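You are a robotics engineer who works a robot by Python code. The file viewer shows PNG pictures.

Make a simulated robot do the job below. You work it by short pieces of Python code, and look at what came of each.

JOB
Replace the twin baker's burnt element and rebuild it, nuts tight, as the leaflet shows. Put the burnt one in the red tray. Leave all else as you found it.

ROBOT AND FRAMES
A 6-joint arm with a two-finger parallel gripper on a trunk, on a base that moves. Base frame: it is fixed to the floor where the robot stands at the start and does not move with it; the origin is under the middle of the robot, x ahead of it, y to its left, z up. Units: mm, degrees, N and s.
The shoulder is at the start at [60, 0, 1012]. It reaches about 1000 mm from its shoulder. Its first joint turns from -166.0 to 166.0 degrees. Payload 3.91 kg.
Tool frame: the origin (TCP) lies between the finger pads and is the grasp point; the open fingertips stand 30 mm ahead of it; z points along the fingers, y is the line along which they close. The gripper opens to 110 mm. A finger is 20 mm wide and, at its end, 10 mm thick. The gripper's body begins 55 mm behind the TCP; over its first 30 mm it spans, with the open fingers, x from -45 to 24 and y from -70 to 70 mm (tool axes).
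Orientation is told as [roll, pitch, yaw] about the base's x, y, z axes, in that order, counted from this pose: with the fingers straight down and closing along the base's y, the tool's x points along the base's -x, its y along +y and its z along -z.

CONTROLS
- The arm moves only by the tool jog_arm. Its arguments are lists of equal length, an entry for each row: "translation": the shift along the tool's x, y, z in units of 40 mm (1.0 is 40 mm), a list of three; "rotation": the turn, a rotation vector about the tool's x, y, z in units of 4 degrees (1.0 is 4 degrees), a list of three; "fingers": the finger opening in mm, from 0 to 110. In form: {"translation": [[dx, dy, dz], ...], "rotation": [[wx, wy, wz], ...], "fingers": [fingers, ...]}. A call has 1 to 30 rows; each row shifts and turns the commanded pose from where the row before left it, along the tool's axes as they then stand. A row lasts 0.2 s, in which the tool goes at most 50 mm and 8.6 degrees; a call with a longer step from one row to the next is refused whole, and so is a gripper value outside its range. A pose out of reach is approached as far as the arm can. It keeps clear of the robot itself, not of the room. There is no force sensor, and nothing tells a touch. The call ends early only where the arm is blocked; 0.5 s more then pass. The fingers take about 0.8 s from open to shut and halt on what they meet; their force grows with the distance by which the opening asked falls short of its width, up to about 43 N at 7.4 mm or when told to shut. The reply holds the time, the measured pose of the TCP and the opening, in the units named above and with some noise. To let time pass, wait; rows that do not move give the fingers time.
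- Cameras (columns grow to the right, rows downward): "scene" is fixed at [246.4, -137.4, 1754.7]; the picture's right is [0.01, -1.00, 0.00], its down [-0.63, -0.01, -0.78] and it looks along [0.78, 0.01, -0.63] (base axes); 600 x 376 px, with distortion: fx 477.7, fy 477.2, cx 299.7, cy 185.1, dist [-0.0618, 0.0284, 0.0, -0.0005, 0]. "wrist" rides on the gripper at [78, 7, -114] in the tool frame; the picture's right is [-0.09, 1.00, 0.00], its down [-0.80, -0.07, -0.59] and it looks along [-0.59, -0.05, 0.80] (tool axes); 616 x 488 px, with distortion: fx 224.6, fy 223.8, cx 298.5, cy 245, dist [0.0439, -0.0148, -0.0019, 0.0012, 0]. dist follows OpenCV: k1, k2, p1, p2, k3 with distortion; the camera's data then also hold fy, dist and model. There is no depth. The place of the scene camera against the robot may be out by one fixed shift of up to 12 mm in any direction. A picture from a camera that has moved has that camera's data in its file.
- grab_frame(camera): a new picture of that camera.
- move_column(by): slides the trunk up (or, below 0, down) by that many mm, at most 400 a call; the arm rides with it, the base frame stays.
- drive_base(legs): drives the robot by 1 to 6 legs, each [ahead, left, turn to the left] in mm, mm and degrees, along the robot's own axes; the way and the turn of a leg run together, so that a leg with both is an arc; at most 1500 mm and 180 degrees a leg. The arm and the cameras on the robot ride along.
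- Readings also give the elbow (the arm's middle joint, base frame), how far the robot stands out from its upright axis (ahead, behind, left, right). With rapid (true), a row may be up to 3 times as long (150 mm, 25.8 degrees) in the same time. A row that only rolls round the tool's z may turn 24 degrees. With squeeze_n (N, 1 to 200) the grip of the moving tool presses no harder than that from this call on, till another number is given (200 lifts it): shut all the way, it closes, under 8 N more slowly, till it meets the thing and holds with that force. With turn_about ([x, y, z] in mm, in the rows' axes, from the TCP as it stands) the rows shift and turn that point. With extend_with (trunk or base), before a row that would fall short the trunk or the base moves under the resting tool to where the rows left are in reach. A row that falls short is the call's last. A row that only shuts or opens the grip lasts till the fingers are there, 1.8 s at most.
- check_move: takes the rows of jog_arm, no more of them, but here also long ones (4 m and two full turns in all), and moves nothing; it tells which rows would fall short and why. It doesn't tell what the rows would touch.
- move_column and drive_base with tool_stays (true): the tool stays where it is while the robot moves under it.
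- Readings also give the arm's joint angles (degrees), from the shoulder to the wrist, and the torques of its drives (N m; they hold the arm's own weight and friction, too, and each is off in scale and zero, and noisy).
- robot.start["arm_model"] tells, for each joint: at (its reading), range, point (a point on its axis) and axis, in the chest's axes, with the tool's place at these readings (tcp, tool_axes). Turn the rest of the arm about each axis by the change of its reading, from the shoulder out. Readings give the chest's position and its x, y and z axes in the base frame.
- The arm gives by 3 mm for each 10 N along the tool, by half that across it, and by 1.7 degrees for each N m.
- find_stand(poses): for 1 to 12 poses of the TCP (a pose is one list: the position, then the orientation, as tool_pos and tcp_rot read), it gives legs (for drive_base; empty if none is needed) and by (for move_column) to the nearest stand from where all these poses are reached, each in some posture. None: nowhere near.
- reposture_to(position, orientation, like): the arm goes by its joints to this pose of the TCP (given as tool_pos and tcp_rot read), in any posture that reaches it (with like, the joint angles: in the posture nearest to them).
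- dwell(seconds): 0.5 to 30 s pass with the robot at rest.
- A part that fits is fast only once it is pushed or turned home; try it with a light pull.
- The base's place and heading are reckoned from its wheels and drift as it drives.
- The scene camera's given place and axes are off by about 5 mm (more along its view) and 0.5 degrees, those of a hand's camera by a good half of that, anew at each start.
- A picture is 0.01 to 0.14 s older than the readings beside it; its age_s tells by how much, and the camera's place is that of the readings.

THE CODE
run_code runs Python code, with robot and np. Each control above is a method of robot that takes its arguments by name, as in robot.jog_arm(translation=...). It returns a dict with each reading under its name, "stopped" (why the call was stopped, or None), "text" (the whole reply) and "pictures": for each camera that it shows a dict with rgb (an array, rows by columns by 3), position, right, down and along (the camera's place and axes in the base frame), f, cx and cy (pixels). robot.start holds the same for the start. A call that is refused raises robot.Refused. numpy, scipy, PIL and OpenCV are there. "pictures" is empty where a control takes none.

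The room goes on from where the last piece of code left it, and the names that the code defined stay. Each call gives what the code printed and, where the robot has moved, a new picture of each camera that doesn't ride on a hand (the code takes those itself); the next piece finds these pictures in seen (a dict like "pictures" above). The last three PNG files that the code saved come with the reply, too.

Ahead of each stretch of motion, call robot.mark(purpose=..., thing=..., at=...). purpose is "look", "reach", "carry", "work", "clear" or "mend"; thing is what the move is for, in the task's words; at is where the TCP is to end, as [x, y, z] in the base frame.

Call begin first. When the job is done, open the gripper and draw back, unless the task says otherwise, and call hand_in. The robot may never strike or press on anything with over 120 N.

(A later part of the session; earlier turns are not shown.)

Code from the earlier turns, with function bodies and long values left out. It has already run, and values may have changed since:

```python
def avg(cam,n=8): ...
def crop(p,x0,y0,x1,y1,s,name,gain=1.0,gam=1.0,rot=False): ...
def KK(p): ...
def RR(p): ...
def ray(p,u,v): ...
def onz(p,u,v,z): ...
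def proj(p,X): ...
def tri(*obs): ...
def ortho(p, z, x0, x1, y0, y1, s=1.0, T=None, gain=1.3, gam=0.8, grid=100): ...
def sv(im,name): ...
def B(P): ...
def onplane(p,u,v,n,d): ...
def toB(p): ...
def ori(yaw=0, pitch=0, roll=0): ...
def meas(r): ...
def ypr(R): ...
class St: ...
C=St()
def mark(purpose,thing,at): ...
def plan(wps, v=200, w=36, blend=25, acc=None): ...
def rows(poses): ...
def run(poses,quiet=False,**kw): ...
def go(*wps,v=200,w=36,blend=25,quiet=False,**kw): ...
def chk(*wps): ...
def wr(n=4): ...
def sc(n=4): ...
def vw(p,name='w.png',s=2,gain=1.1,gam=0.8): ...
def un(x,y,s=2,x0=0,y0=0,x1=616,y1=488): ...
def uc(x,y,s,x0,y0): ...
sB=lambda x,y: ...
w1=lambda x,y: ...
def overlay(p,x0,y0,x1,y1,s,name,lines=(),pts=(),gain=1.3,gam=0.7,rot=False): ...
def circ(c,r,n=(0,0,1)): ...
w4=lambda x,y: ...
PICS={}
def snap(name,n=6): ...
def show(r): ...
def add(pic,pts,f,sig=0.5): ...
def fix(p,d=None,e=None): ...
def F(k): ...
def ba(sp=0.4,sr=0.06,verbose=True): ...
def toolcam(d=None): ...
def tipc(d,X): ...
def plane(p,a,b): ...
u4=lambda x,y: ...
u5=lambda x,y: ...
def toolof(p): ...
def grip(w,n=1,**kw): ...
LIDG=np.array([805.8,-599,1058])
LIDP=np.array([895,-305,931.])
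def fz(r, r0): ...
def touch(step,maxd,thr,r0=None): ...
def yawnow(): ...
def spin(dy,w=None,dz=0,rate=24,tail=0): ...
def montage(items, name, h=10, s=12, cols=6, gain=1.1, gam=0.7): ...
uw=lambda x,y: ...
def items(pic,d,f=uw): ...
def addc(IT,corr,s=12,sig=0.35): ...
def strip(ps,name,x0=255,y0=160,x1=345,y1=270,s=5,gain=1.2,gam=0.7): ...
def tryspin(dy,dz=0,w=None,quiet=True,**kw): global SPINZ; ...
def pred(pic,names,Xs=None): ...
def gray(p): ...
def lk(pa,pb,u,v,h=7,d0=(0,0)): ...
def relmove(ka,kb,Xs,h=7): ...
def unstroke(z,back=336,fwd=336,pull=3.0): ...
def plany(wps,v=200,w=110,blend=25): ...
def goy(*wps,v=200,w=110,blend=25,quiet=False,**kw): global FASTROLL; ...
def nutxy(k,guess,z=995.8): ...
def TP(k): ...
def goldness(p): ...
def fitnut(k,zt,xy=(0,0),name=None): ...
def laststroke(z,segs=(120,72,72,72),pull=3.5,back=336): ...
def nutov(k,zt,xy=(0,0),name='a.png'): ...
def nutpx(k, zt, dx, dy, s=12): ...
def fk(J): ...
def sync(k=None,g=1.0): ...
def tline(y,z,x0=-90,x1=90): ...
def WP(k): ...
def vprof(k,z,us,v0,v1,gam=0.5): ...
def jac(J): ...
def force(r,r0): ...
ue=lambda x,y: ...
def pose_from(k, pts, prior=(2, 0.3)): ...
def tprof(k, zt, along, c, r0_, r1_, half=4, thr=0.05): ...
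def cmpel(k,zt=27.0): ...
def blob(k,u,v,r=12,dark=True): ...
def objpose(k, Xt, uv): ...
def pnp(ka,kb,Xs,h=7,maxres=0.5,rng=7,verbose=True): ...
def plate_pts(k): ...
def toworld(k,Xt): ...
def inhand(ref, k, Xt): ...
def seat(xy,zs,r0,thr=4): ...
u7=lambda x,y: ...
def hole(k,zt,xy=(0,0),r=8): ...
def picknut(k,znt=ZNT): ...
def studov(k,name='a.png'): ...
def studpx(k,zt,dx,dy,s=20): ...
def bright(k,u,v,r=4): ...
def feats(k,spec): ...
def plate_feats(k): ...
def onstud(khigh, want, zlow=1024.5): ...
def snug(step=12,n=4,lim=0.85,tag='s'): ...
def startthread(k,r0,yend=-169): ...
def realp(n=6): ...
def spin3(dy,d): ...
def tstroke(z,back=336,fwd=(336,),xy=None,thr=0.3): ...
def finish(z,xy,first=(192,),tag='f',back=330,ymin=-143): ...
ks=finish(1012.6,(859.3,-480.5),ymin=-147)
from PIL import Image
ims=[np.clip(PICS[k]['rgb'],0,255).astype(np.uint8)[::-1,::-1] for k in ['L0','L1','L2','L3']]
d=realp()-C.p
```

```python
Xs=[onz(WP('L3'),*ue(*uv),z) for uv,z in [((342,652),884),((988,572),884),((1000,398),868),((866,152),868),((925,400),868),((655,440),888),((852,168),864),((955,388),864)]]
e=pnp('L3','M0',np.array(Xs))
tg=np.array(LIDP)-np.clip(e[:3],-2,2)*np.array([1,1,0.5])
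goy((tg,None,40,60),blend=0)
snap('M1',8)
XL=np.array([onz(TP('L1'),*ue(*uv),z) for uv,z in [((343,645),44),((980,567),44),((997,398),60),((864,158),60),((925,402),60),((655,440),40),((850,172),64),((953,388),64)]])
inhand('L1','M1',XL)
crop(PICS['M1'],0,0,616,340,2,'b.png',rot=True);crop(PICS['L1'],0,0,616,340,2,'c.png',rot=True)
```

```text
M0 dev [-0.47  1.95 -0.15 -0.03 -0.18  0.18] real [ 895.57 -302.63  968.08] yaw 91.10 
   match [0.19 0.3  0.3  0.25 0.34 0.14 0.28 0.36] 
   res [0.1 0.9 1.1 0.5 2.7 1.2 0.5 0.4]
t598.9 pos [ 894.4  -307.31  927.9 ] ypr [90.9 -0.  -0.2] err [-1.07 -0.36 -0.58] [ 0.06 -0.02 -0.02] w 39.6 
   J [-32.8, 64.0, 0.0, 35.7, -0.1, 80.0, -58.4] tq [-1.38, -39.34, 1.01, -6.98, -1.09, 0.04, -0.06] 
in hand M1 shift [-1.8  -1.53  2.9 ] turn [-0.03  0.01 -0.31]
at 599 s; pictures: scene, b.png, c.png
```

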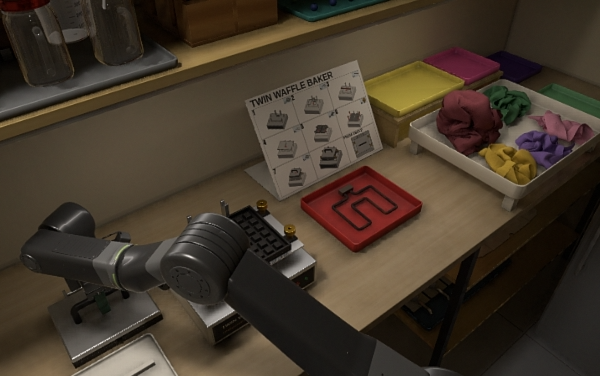

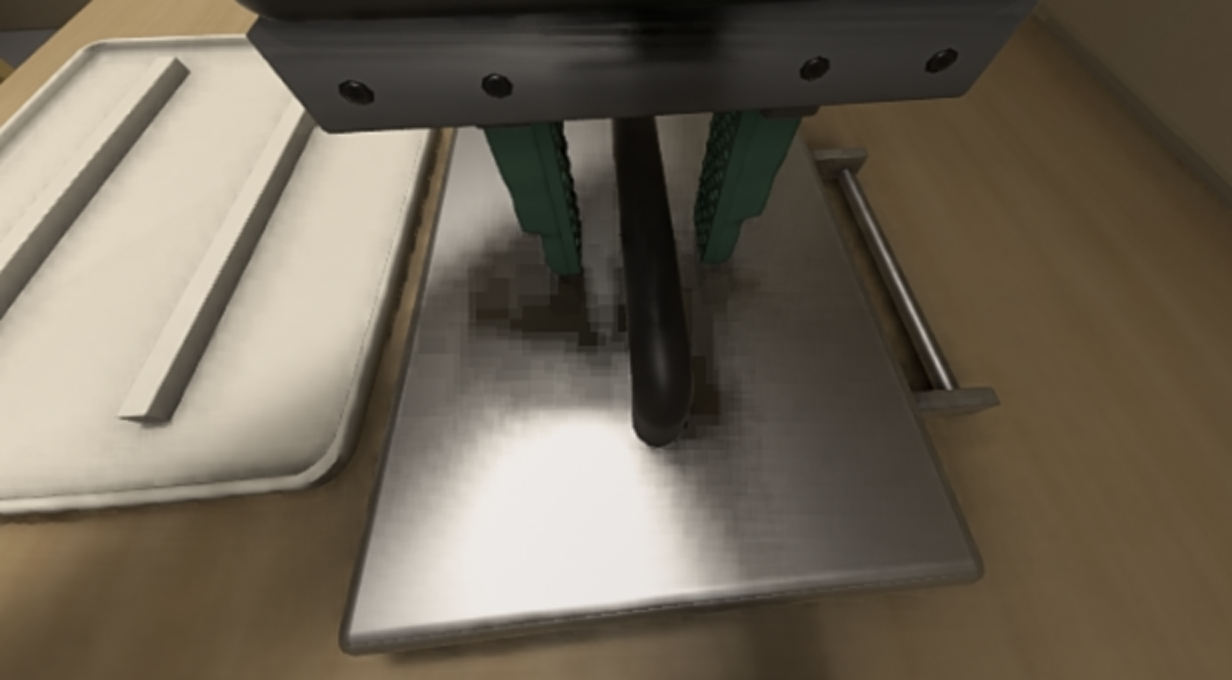

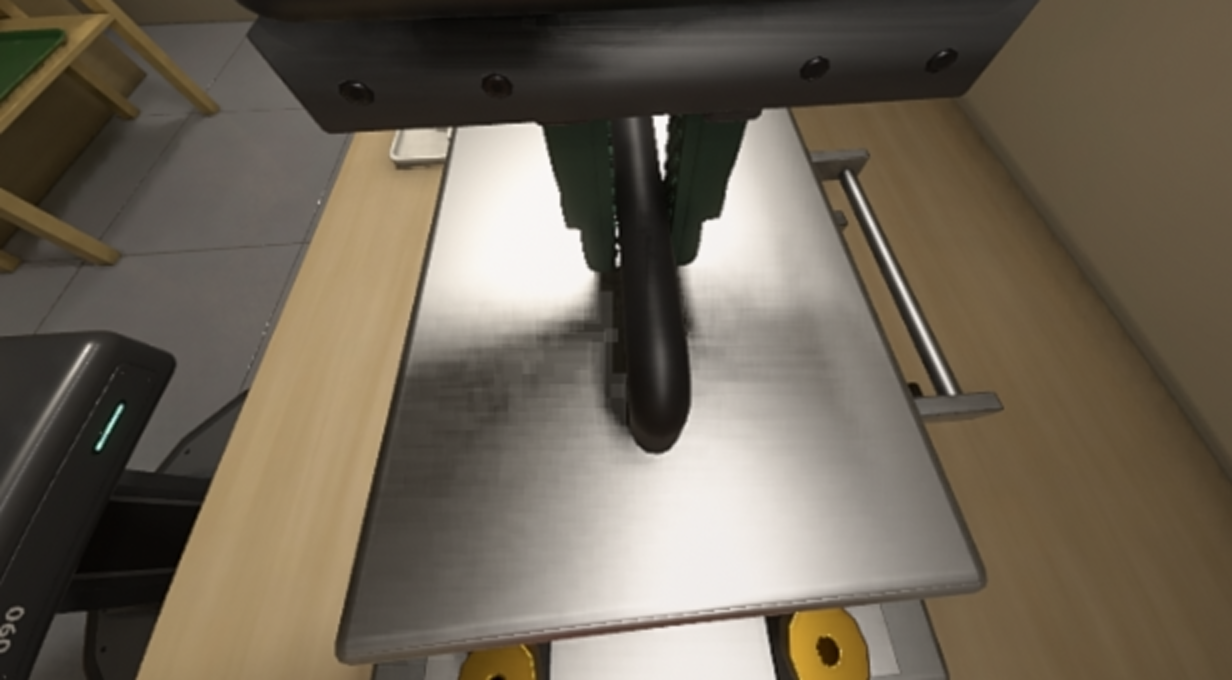

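```python
r00=C.last
run([(C.p+np.array([-0.3,1.6,-1.8]),C.R,26)],quiet=True)
r=grip(0,quiet=True);print('w',r['width'],force(r,r00))
snap('M2',6);inhand('L1','M2',XL)
mark('carry','lid onto the baker',list(LIDG))
x0=C.p.copy()
goy(([*x0[:2],960],None,0,60),blend=0,quiet=True)
print('w',C.last['width'],force(C.last,r00))
snap('M3',6);inhand('L1','M3',XL)
crop(PICS['M3'],0,0,616,340,2,'b.png',rot=True)
```

```text
w 15.6 [ 0.5   0.04 -0.39]
in hand M2 shift [ 0.83 -0.52 -0.65] turn [-0.08 -0.04 -0.24]
w 15.6 [  0.09  -0.45 -14.53]
in hand M3 shift [ 1.01 -0.51 -1.39] turn [-0.12 -0.17 -0.22]
at 601 s; pictures: scene, b.png
```

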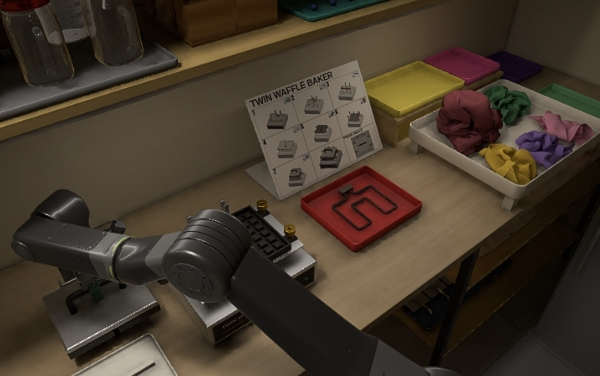

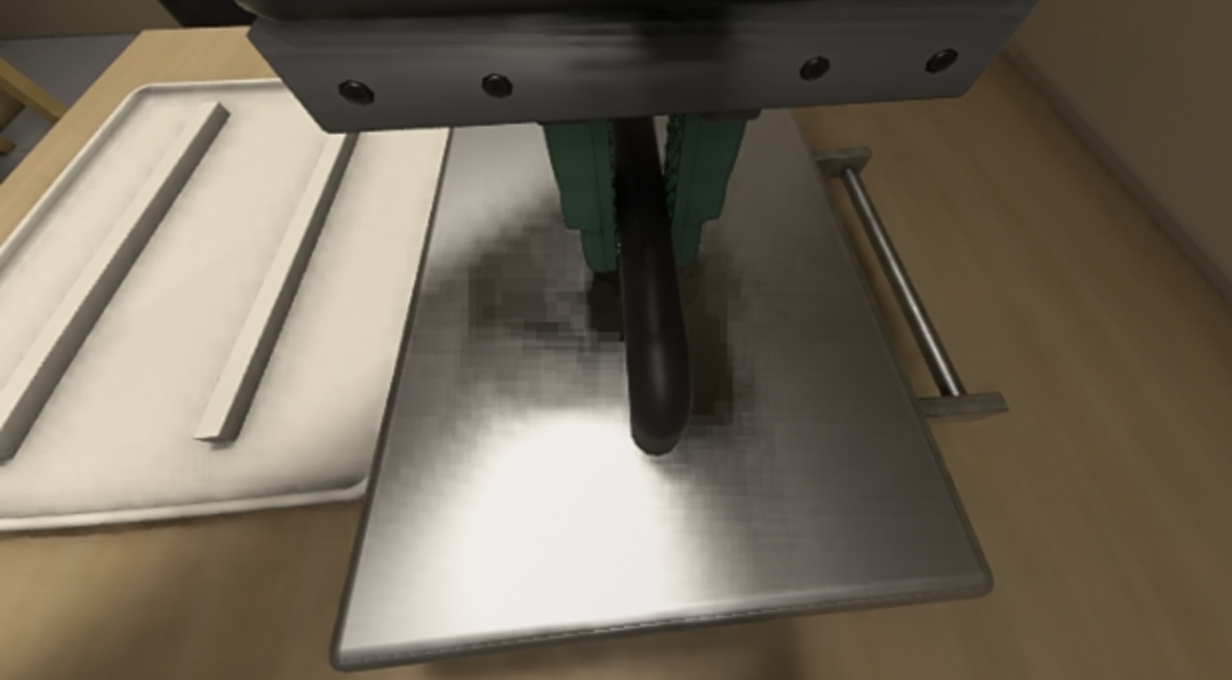

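```python
goy(([880,-312,1040],None,0,130),([850,-335,1098],None,0,130),([805.8,-599,1100],None,0,140),blend=25)
snap('M4',8);sync('M4');PICS['M4']['cmd']=(C.p.copy(),C.R.copy())
inhand('L1','M4',XL)
crop(PICS['M4'],0,0,616,340,2,'b.png',rot=True);crop(PICS['L0'],0,0,616,340,2,'c.png',rot=True)
```

```text
t605.2 pos [ 803.58 -599.46 1099.5 ] ypr [90.9  0.1  0.1] err [-2.22 -0.46 -0.5 ] [ 0.15  0.29 -0.02] w 15.6 
   J [-10.9, 32.8, 0.0, 64.4, 0.0, 82.7, -80.3] tq [-0.89, -34.6, 0.79, -11.51, -1.9, 0.0, -0.01] 
sync [-2.28 -1.1  -1.17] [ 0.04  0.1  -0.02]
in hand M4 shift [ 0.64  0.14 -2.21] turn [ 0.    0.06 -0.04]
at 605 s; pictures: scene, b.png, c.png
```

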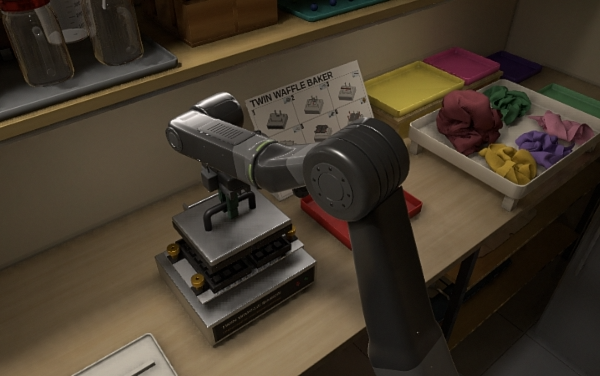

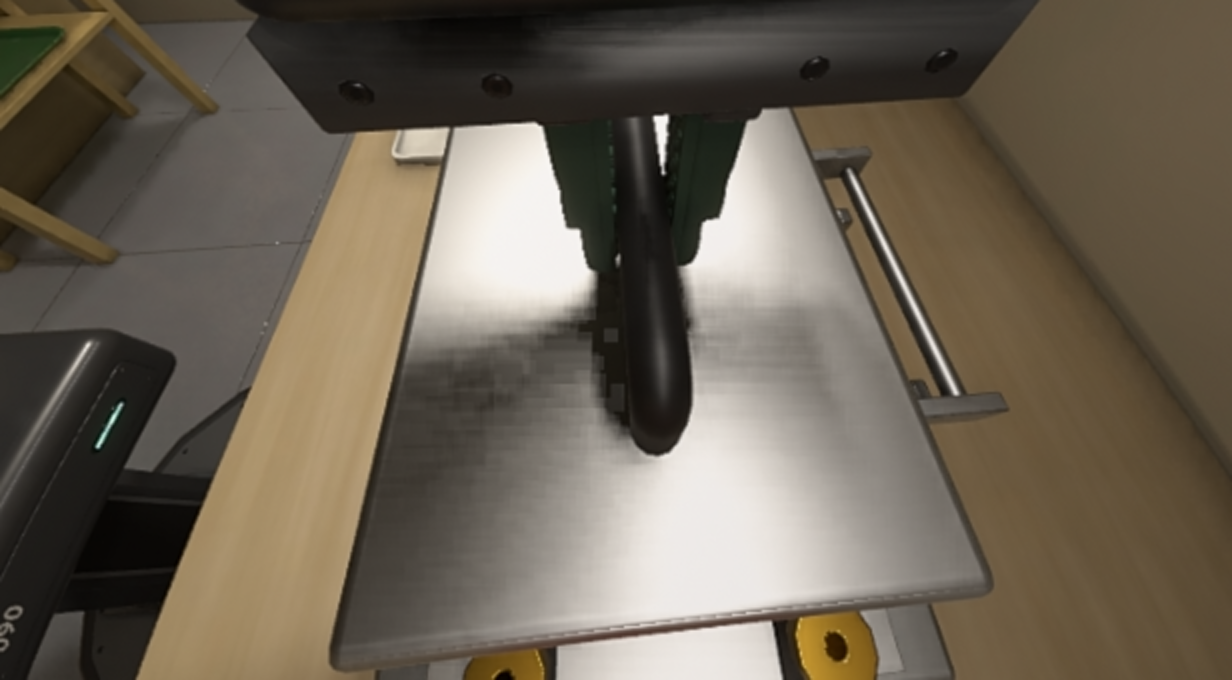

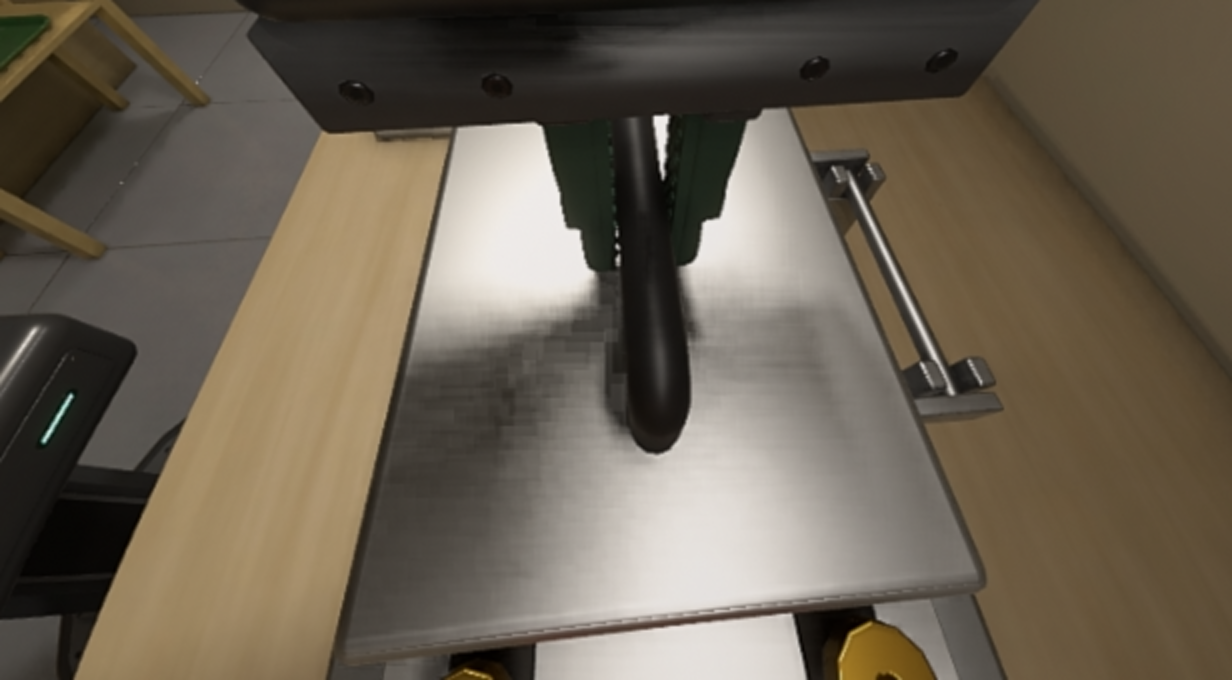

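```python
Xa=np.array([onz(WP('L1'),*ue(*uv),z) for uv,z in [((826,648),996),((500,668),996),((776,640),967),((550,660),967),((890,660),962),((932,630),945),((396,158),865),((1000,130),850),((160,372),700),((420,670),962)]])
print(Xa.round(1))
e=pnp('L1','M4',Xa[[0,1,2,3,4,5,6,9]],h=5,maxres=0.6)
Xb=np.array([onz(WP('L0'),*ue(*uv),z) for uv,z in [((975,370),1001),((925,372),1001),((874,176),1001),((838,178),1001)]]);print(Xb)
print(onz(TP('L0'),*ue(953,388),66),onz(TP('L0'),*ue(850,172),66))
```

```text
[[ 860.4 -714.2  996. ]
 [ 752.7 -711.4  996. ]
 [ 850.4 -715.7  967. ]
 [ 764.9 -715.1  967. ]
 [ 893.4 -724.5  962. ]
 [ 921.  -720.2  945. ]
 [ 582.  -368.5  865. ]
 [1219.3 -358.9  850. ]
 [ 307.9 -507.8  700. ]
 [ 715.5 -714.8  962. ]]
M4 dev [ 1.06  2.73 -1.49 -0.78 -0.5  -1.17] real [ 804.58 -597.37 1097.34] yaw 89.73 
   match [0.25 0.19 0.09 0.05 0.11 0.14 0.17 0.21] 
   res [0.3 5.8 0.  3.3 3.4 0.7 6.3 1. ]
[[ 921.66 -642.14 1001.  ]
 [ 903.96 -641.86 1001.  ]
 [ 920.58 -554.69 1001.  ]
 [ 903.46 -554.75 1001.  ]]
[  48.73 -110.46   66.  ] [ -52.3  -111.43   66.  ]
at 605 s; pictures: none, as the robot has not moved
```

```python
for k,uv in (('L1',(826,648)),('M4',(836,645))):
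    c=np.array(ue(*uv))
    for i in range(3): c=np.array(blob(k,*c,9))
    print(k,c,onz(WP(k),*c,996),'tool',onz(TP(k),*c,PICS[k]['cmd'][0][2]-996))
def two(ks,x0,y0,x1,y1,s,name,gain=1.3):
    ims=[]
    for k in ks:
        crop(PICS[k],x0,y0,x1,y1,s,'_t.png',gain=gain,rot=True);ims.append(np.array(Image.open('_t.png')))
    Image.fromarray(np.hstack(ims)).save(name)
two(['L0','L1','M4'],100,115,225,280,5,'a.png')
two(['L1','M4'],120,0,450,45,2.8,'b.png')
```

```text
L1 [201.35  13.93] [ 860.75 -714.88  996.  ] tool [116.82 -52.92 104.  ]
M4 [197.41  16.13] [ 861.04 -715.09  996.  ] tool [115.83 -55.54 102.83]
at 605 s; pictures: a.png, _t.png, b.png
```

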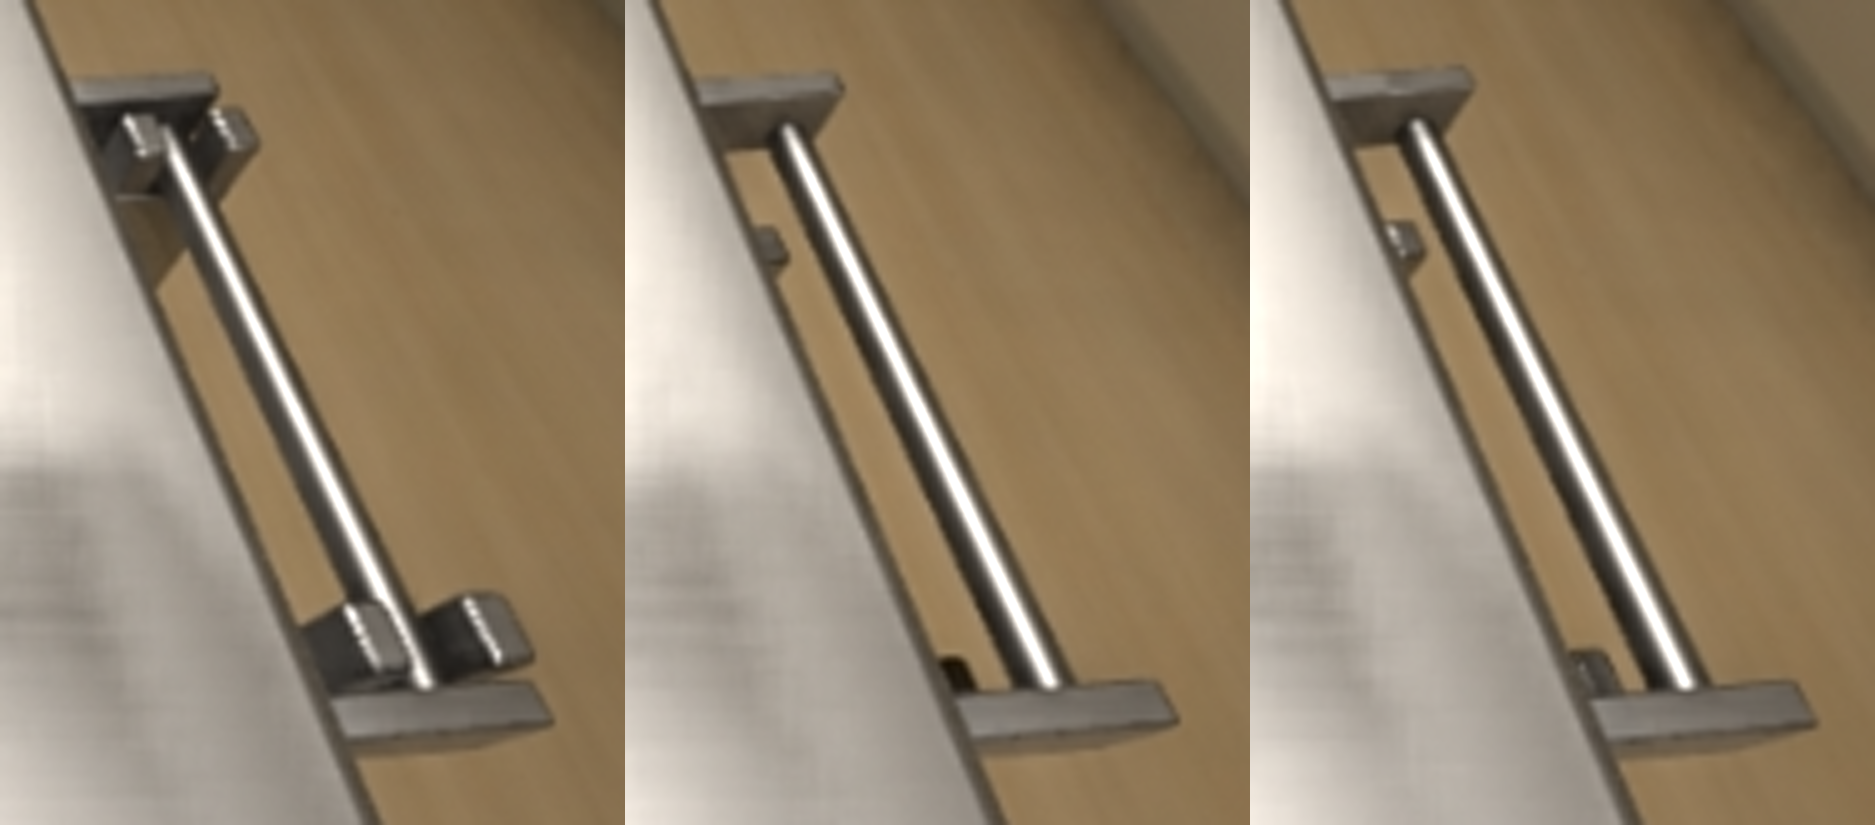

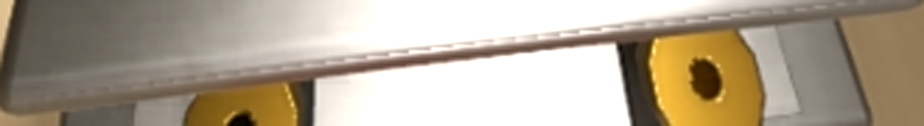

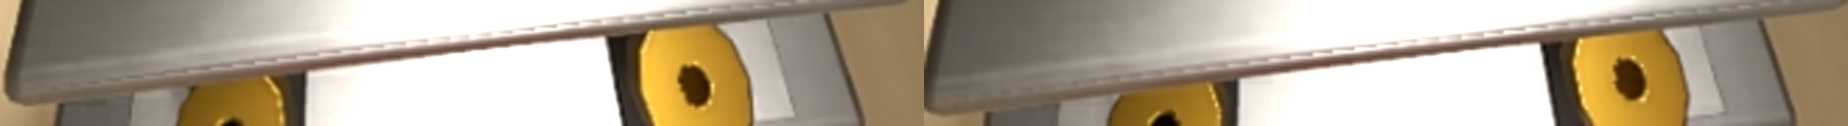

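```python
goy(([806.0,-598.5,1085],None,0,50),([806.0,-598.5,1074],None,0,35),blend=0)
rl=C.last
snap('M5',8)
q=WP('M5')
crop(PICS['M5'],100,115,225,280,6,'a.png',gain=1.3,rot=True)
inhand('L1','M5',XL)
e=pnp('L0','M5',Xb,h=4,maxres=0.8)
```

```text
t606.0 pos [ 806.15 -598.92 1074.9 ] ypr [90.9 -0.   0.2] err [ 0.15 -0.42  0.9 ] [0.01 0.28 0.  ] w 15.6 
   J [-11.0, 34.1, 0.0, 66.4, -0.1, 79.5, -80.2] tq [-0.45, -36.48, 0.79, -11.19, -1.83, 0.05, -0.04] 
in hand M5 shift [ 0.65  0.11 -2.24] turn [-0.03  0.02 -0.03]
M5 dev [-11.42  -7.69  11.12  -0.04  -0.02   0.08] real [ 794.58 -606.19 1085.12] yaw 90.98 
   match [0.39 0.49 0.63 0.58] 
   res [8.6 0.  3.5 1. ]
at 606 s; pictures: scene, a.png
```

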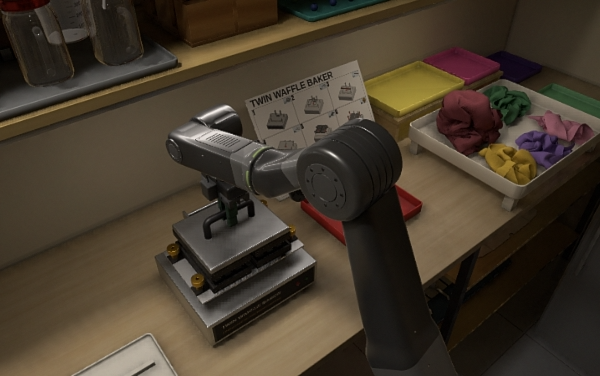

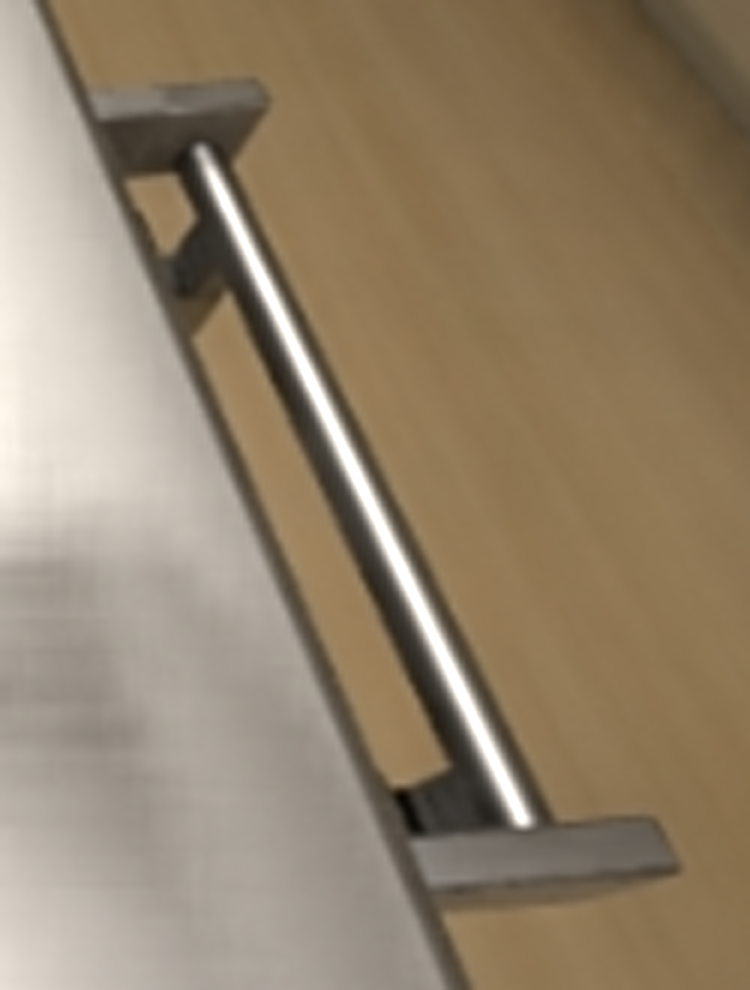

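```python
two(['L0','M5'],120,0,450,45,2.8,'b.png')
q=WP('M5');overlay(q,100,115,225,280,6,'a.png',[],list(Xb)+[x-[0,0,10] for x in Xb],rot=True)
c=proj(q,[860.75,-714.88,996])[0];print(c)
overlay(q,140,0,240,45,10,'c.png',[circ([860.75,-714.88,996],12.8),circ([860.75,-714.88,996],3)],[],rot=True)
```

```text
[185.99   3.42]
at 606 s; pictures: b.png, a.png, c.png
```

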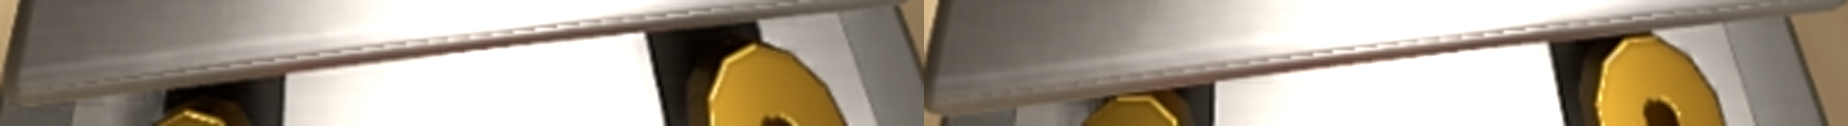

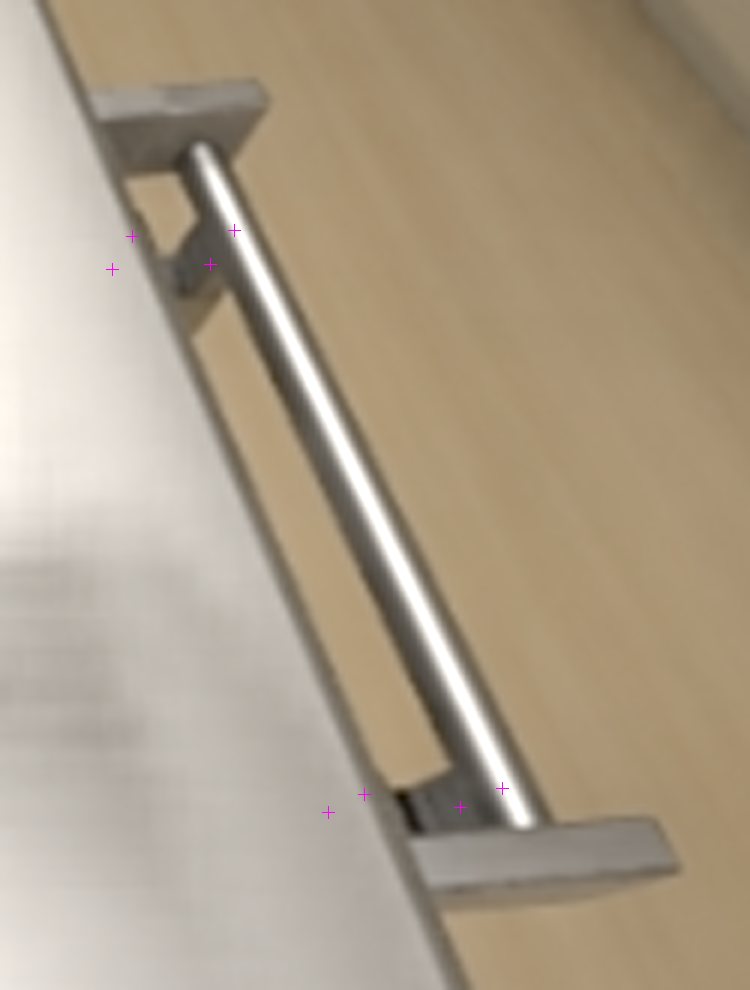

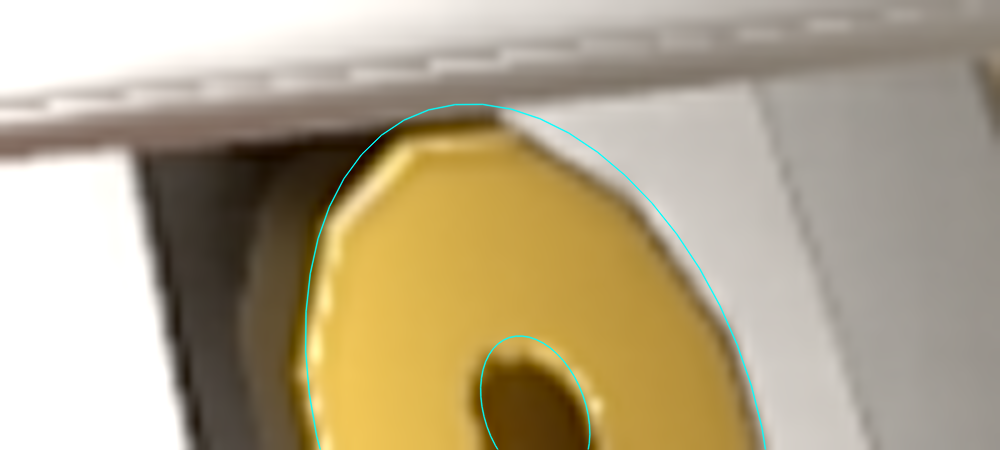

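```python
hit=seat(np.array([805.8,-599.3]),[1068,1063.5,1060,1057.5,1055.5,1053.5,1052],rl,9)
snap('M6',8);print(toolof(PICS['M6'])[0]);inhand('L0','M6',XL)
two(['L0','M6'],100,115,225,280,6,'a.png')
two(['L0','M6'],120,0,450,45,2.8,'b.png')
```

```text
1068 dz 0.7 [-0.08 -0.04  0.43]
1063.5 dz 1.2 [-1.64  0.5   4.83]
1060 dz 2.3 [-5.89  0.25  9.11]
[ 803.55 -597.81 1064.14]
in hand M6 shift [ 0.9  -0.13 -1.99] turn [1.89 0.04 0.08]
at 608 s; pictures: scene, a.png, _t.png, b.png
```

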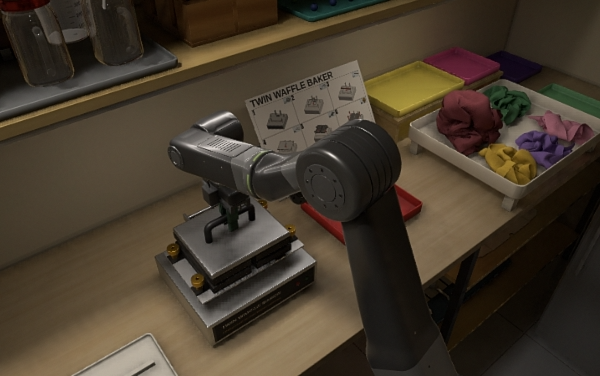

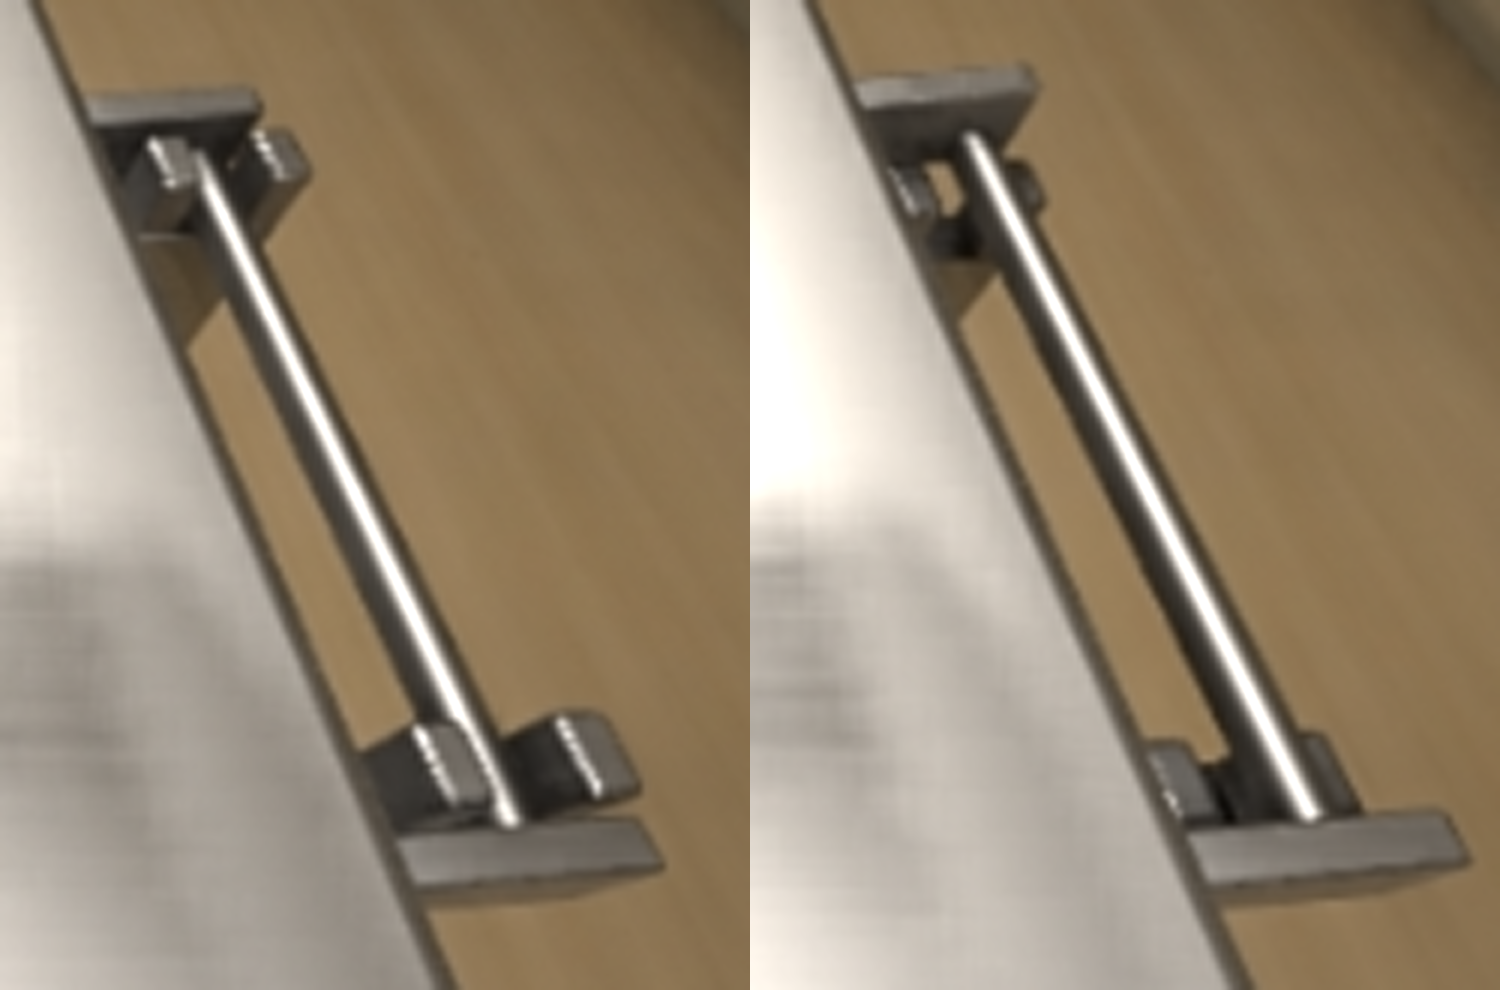

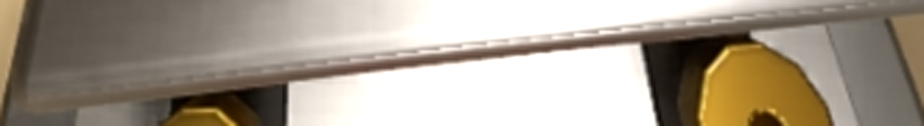

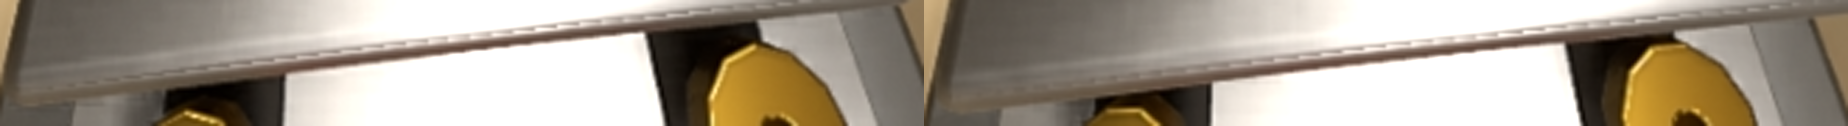

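```python
r=run([(np.array([803.4,-599.3,1062.5]),C.R,0)],quiet=True);print(force(r,rl),meas(r)[0])
snap('M7',8);print(toolof(PICS['M7'])[0]);inhand('L0','M7',XL)
two(['M6','M7'],100,115,225,280,6,'a.png')
```

```text
[-2.07 -0.58  4.41] [ 804.74 -599.6  1062.7 ]
[ 804.32 -598.36 1063.12]
in hand M7 shift [ 0.86 -0.19 -2.11] turn [ 1.9  -0.    0.11]
at 608 s; pictures: scene, _t.png, a.png
```

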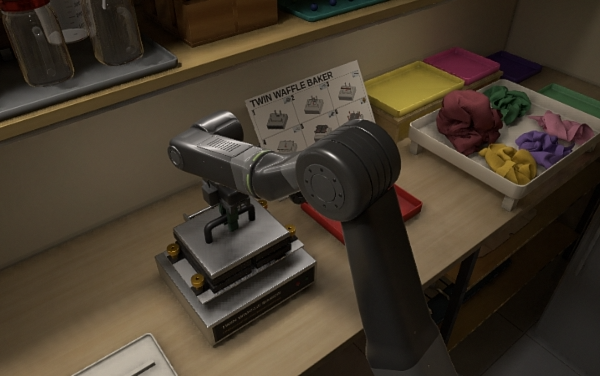

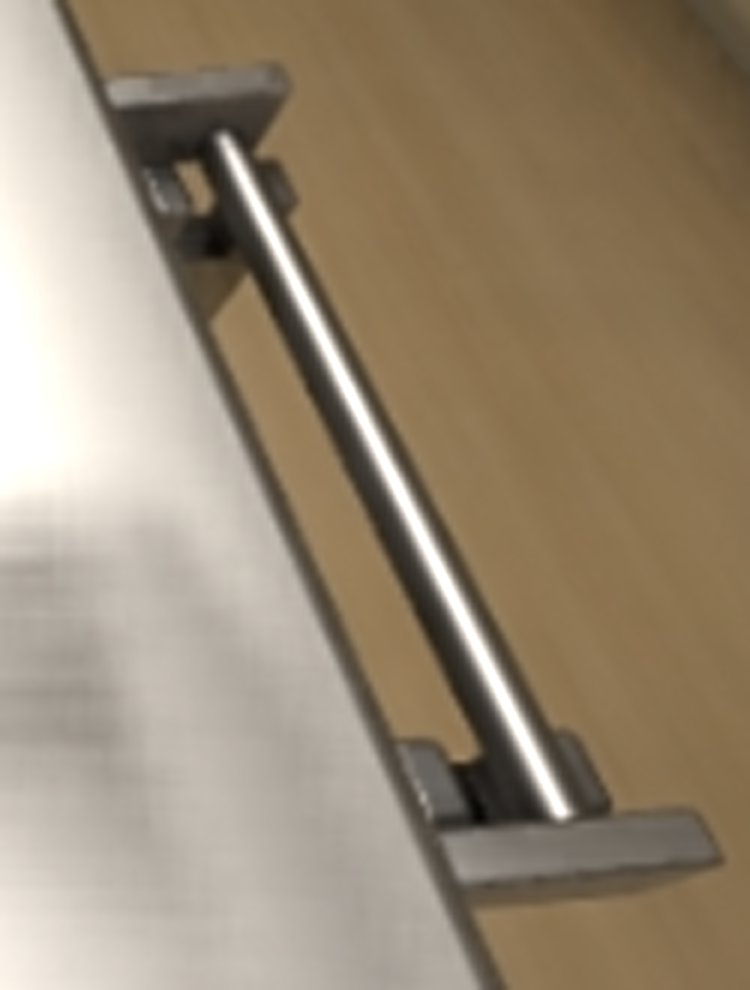

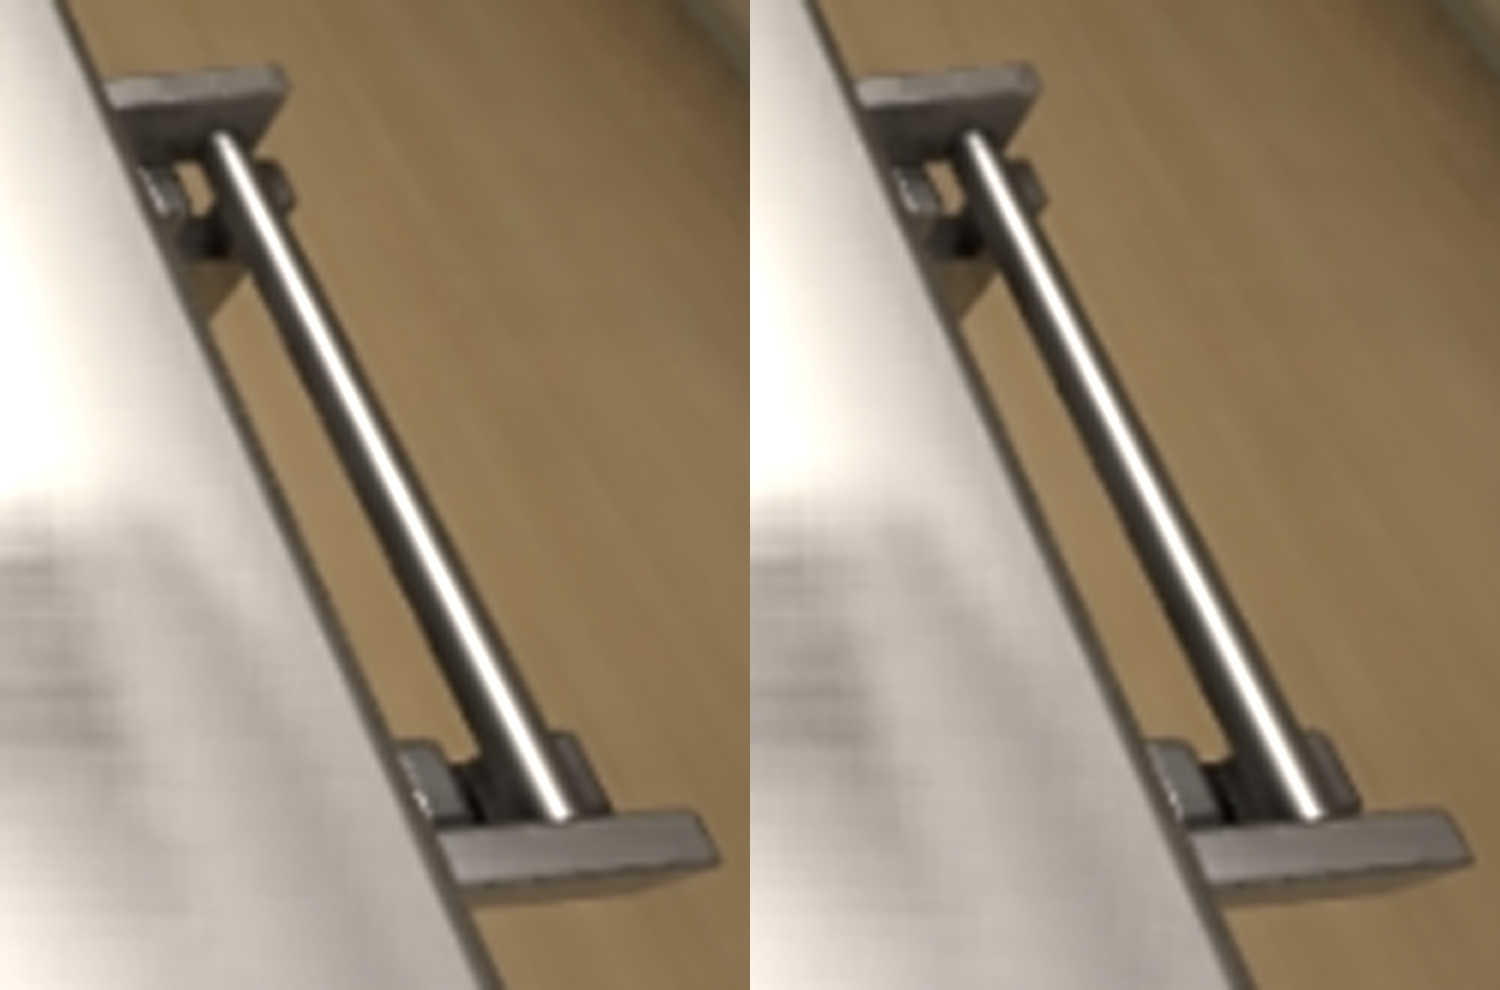

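```python
for k in ['L0','L1','M4','M5','M6','M7']:
    p,R=toolof(PICS[k]);print(k,p,ypr(R),'meas',PICS[k]['meas'][0],ypr(PICS[k]['meas'][1]))
two(['L0','M7'],105,225,200,285,10,'a.png',gain=1.6)
two(['L0','M7'],105,120,175,175,13,'b.png',gain=1.6)
crop(PICS['N4h'],140,100,240,170,12,'c.png',gain=1.3,rot=True)
```

```text
L0 [ 805.67 -598.59 1056.61] [90.72 -0.12  0.2 ] meas [ 804.44 -598.36 1057.3 ] [90.7 -0.1  0.1]
L1 [ 807.05 -600.36 1101.03] [90.85 -0.04  0.19] meas [ 807.11 -600.3  1100.4 ] [90.7 -0.1  0.1]
M4 [ 803.45 -600.74 1098.15] [90.85 -0.04 -0.06] meas [ 803.58 -599.46 1099.5 ] [90.9  0.1  0.1]
M5 [ 805.44 -598.68 1073.7 ] [90.85 -0.15  0.02] meas [ 806.15 -598.92 1074.9 ] [90.9 -0.   0.2]
M6 [ 803.55 -597.81 1064.14] [90.81 -0.07 -0.37] meas [ 804.6  -599.62 1062.3 ] [90.7 -0.1 -0.3]
M7 [ 804.32 -598.36 1063.12] [90.75 -0.16 -0.23] meas [ 804.74 -599.6  1062.7 ] [90.7 -0.1 -0.1]
at 608 s; pictures: _t.png, b.png, c.png
```

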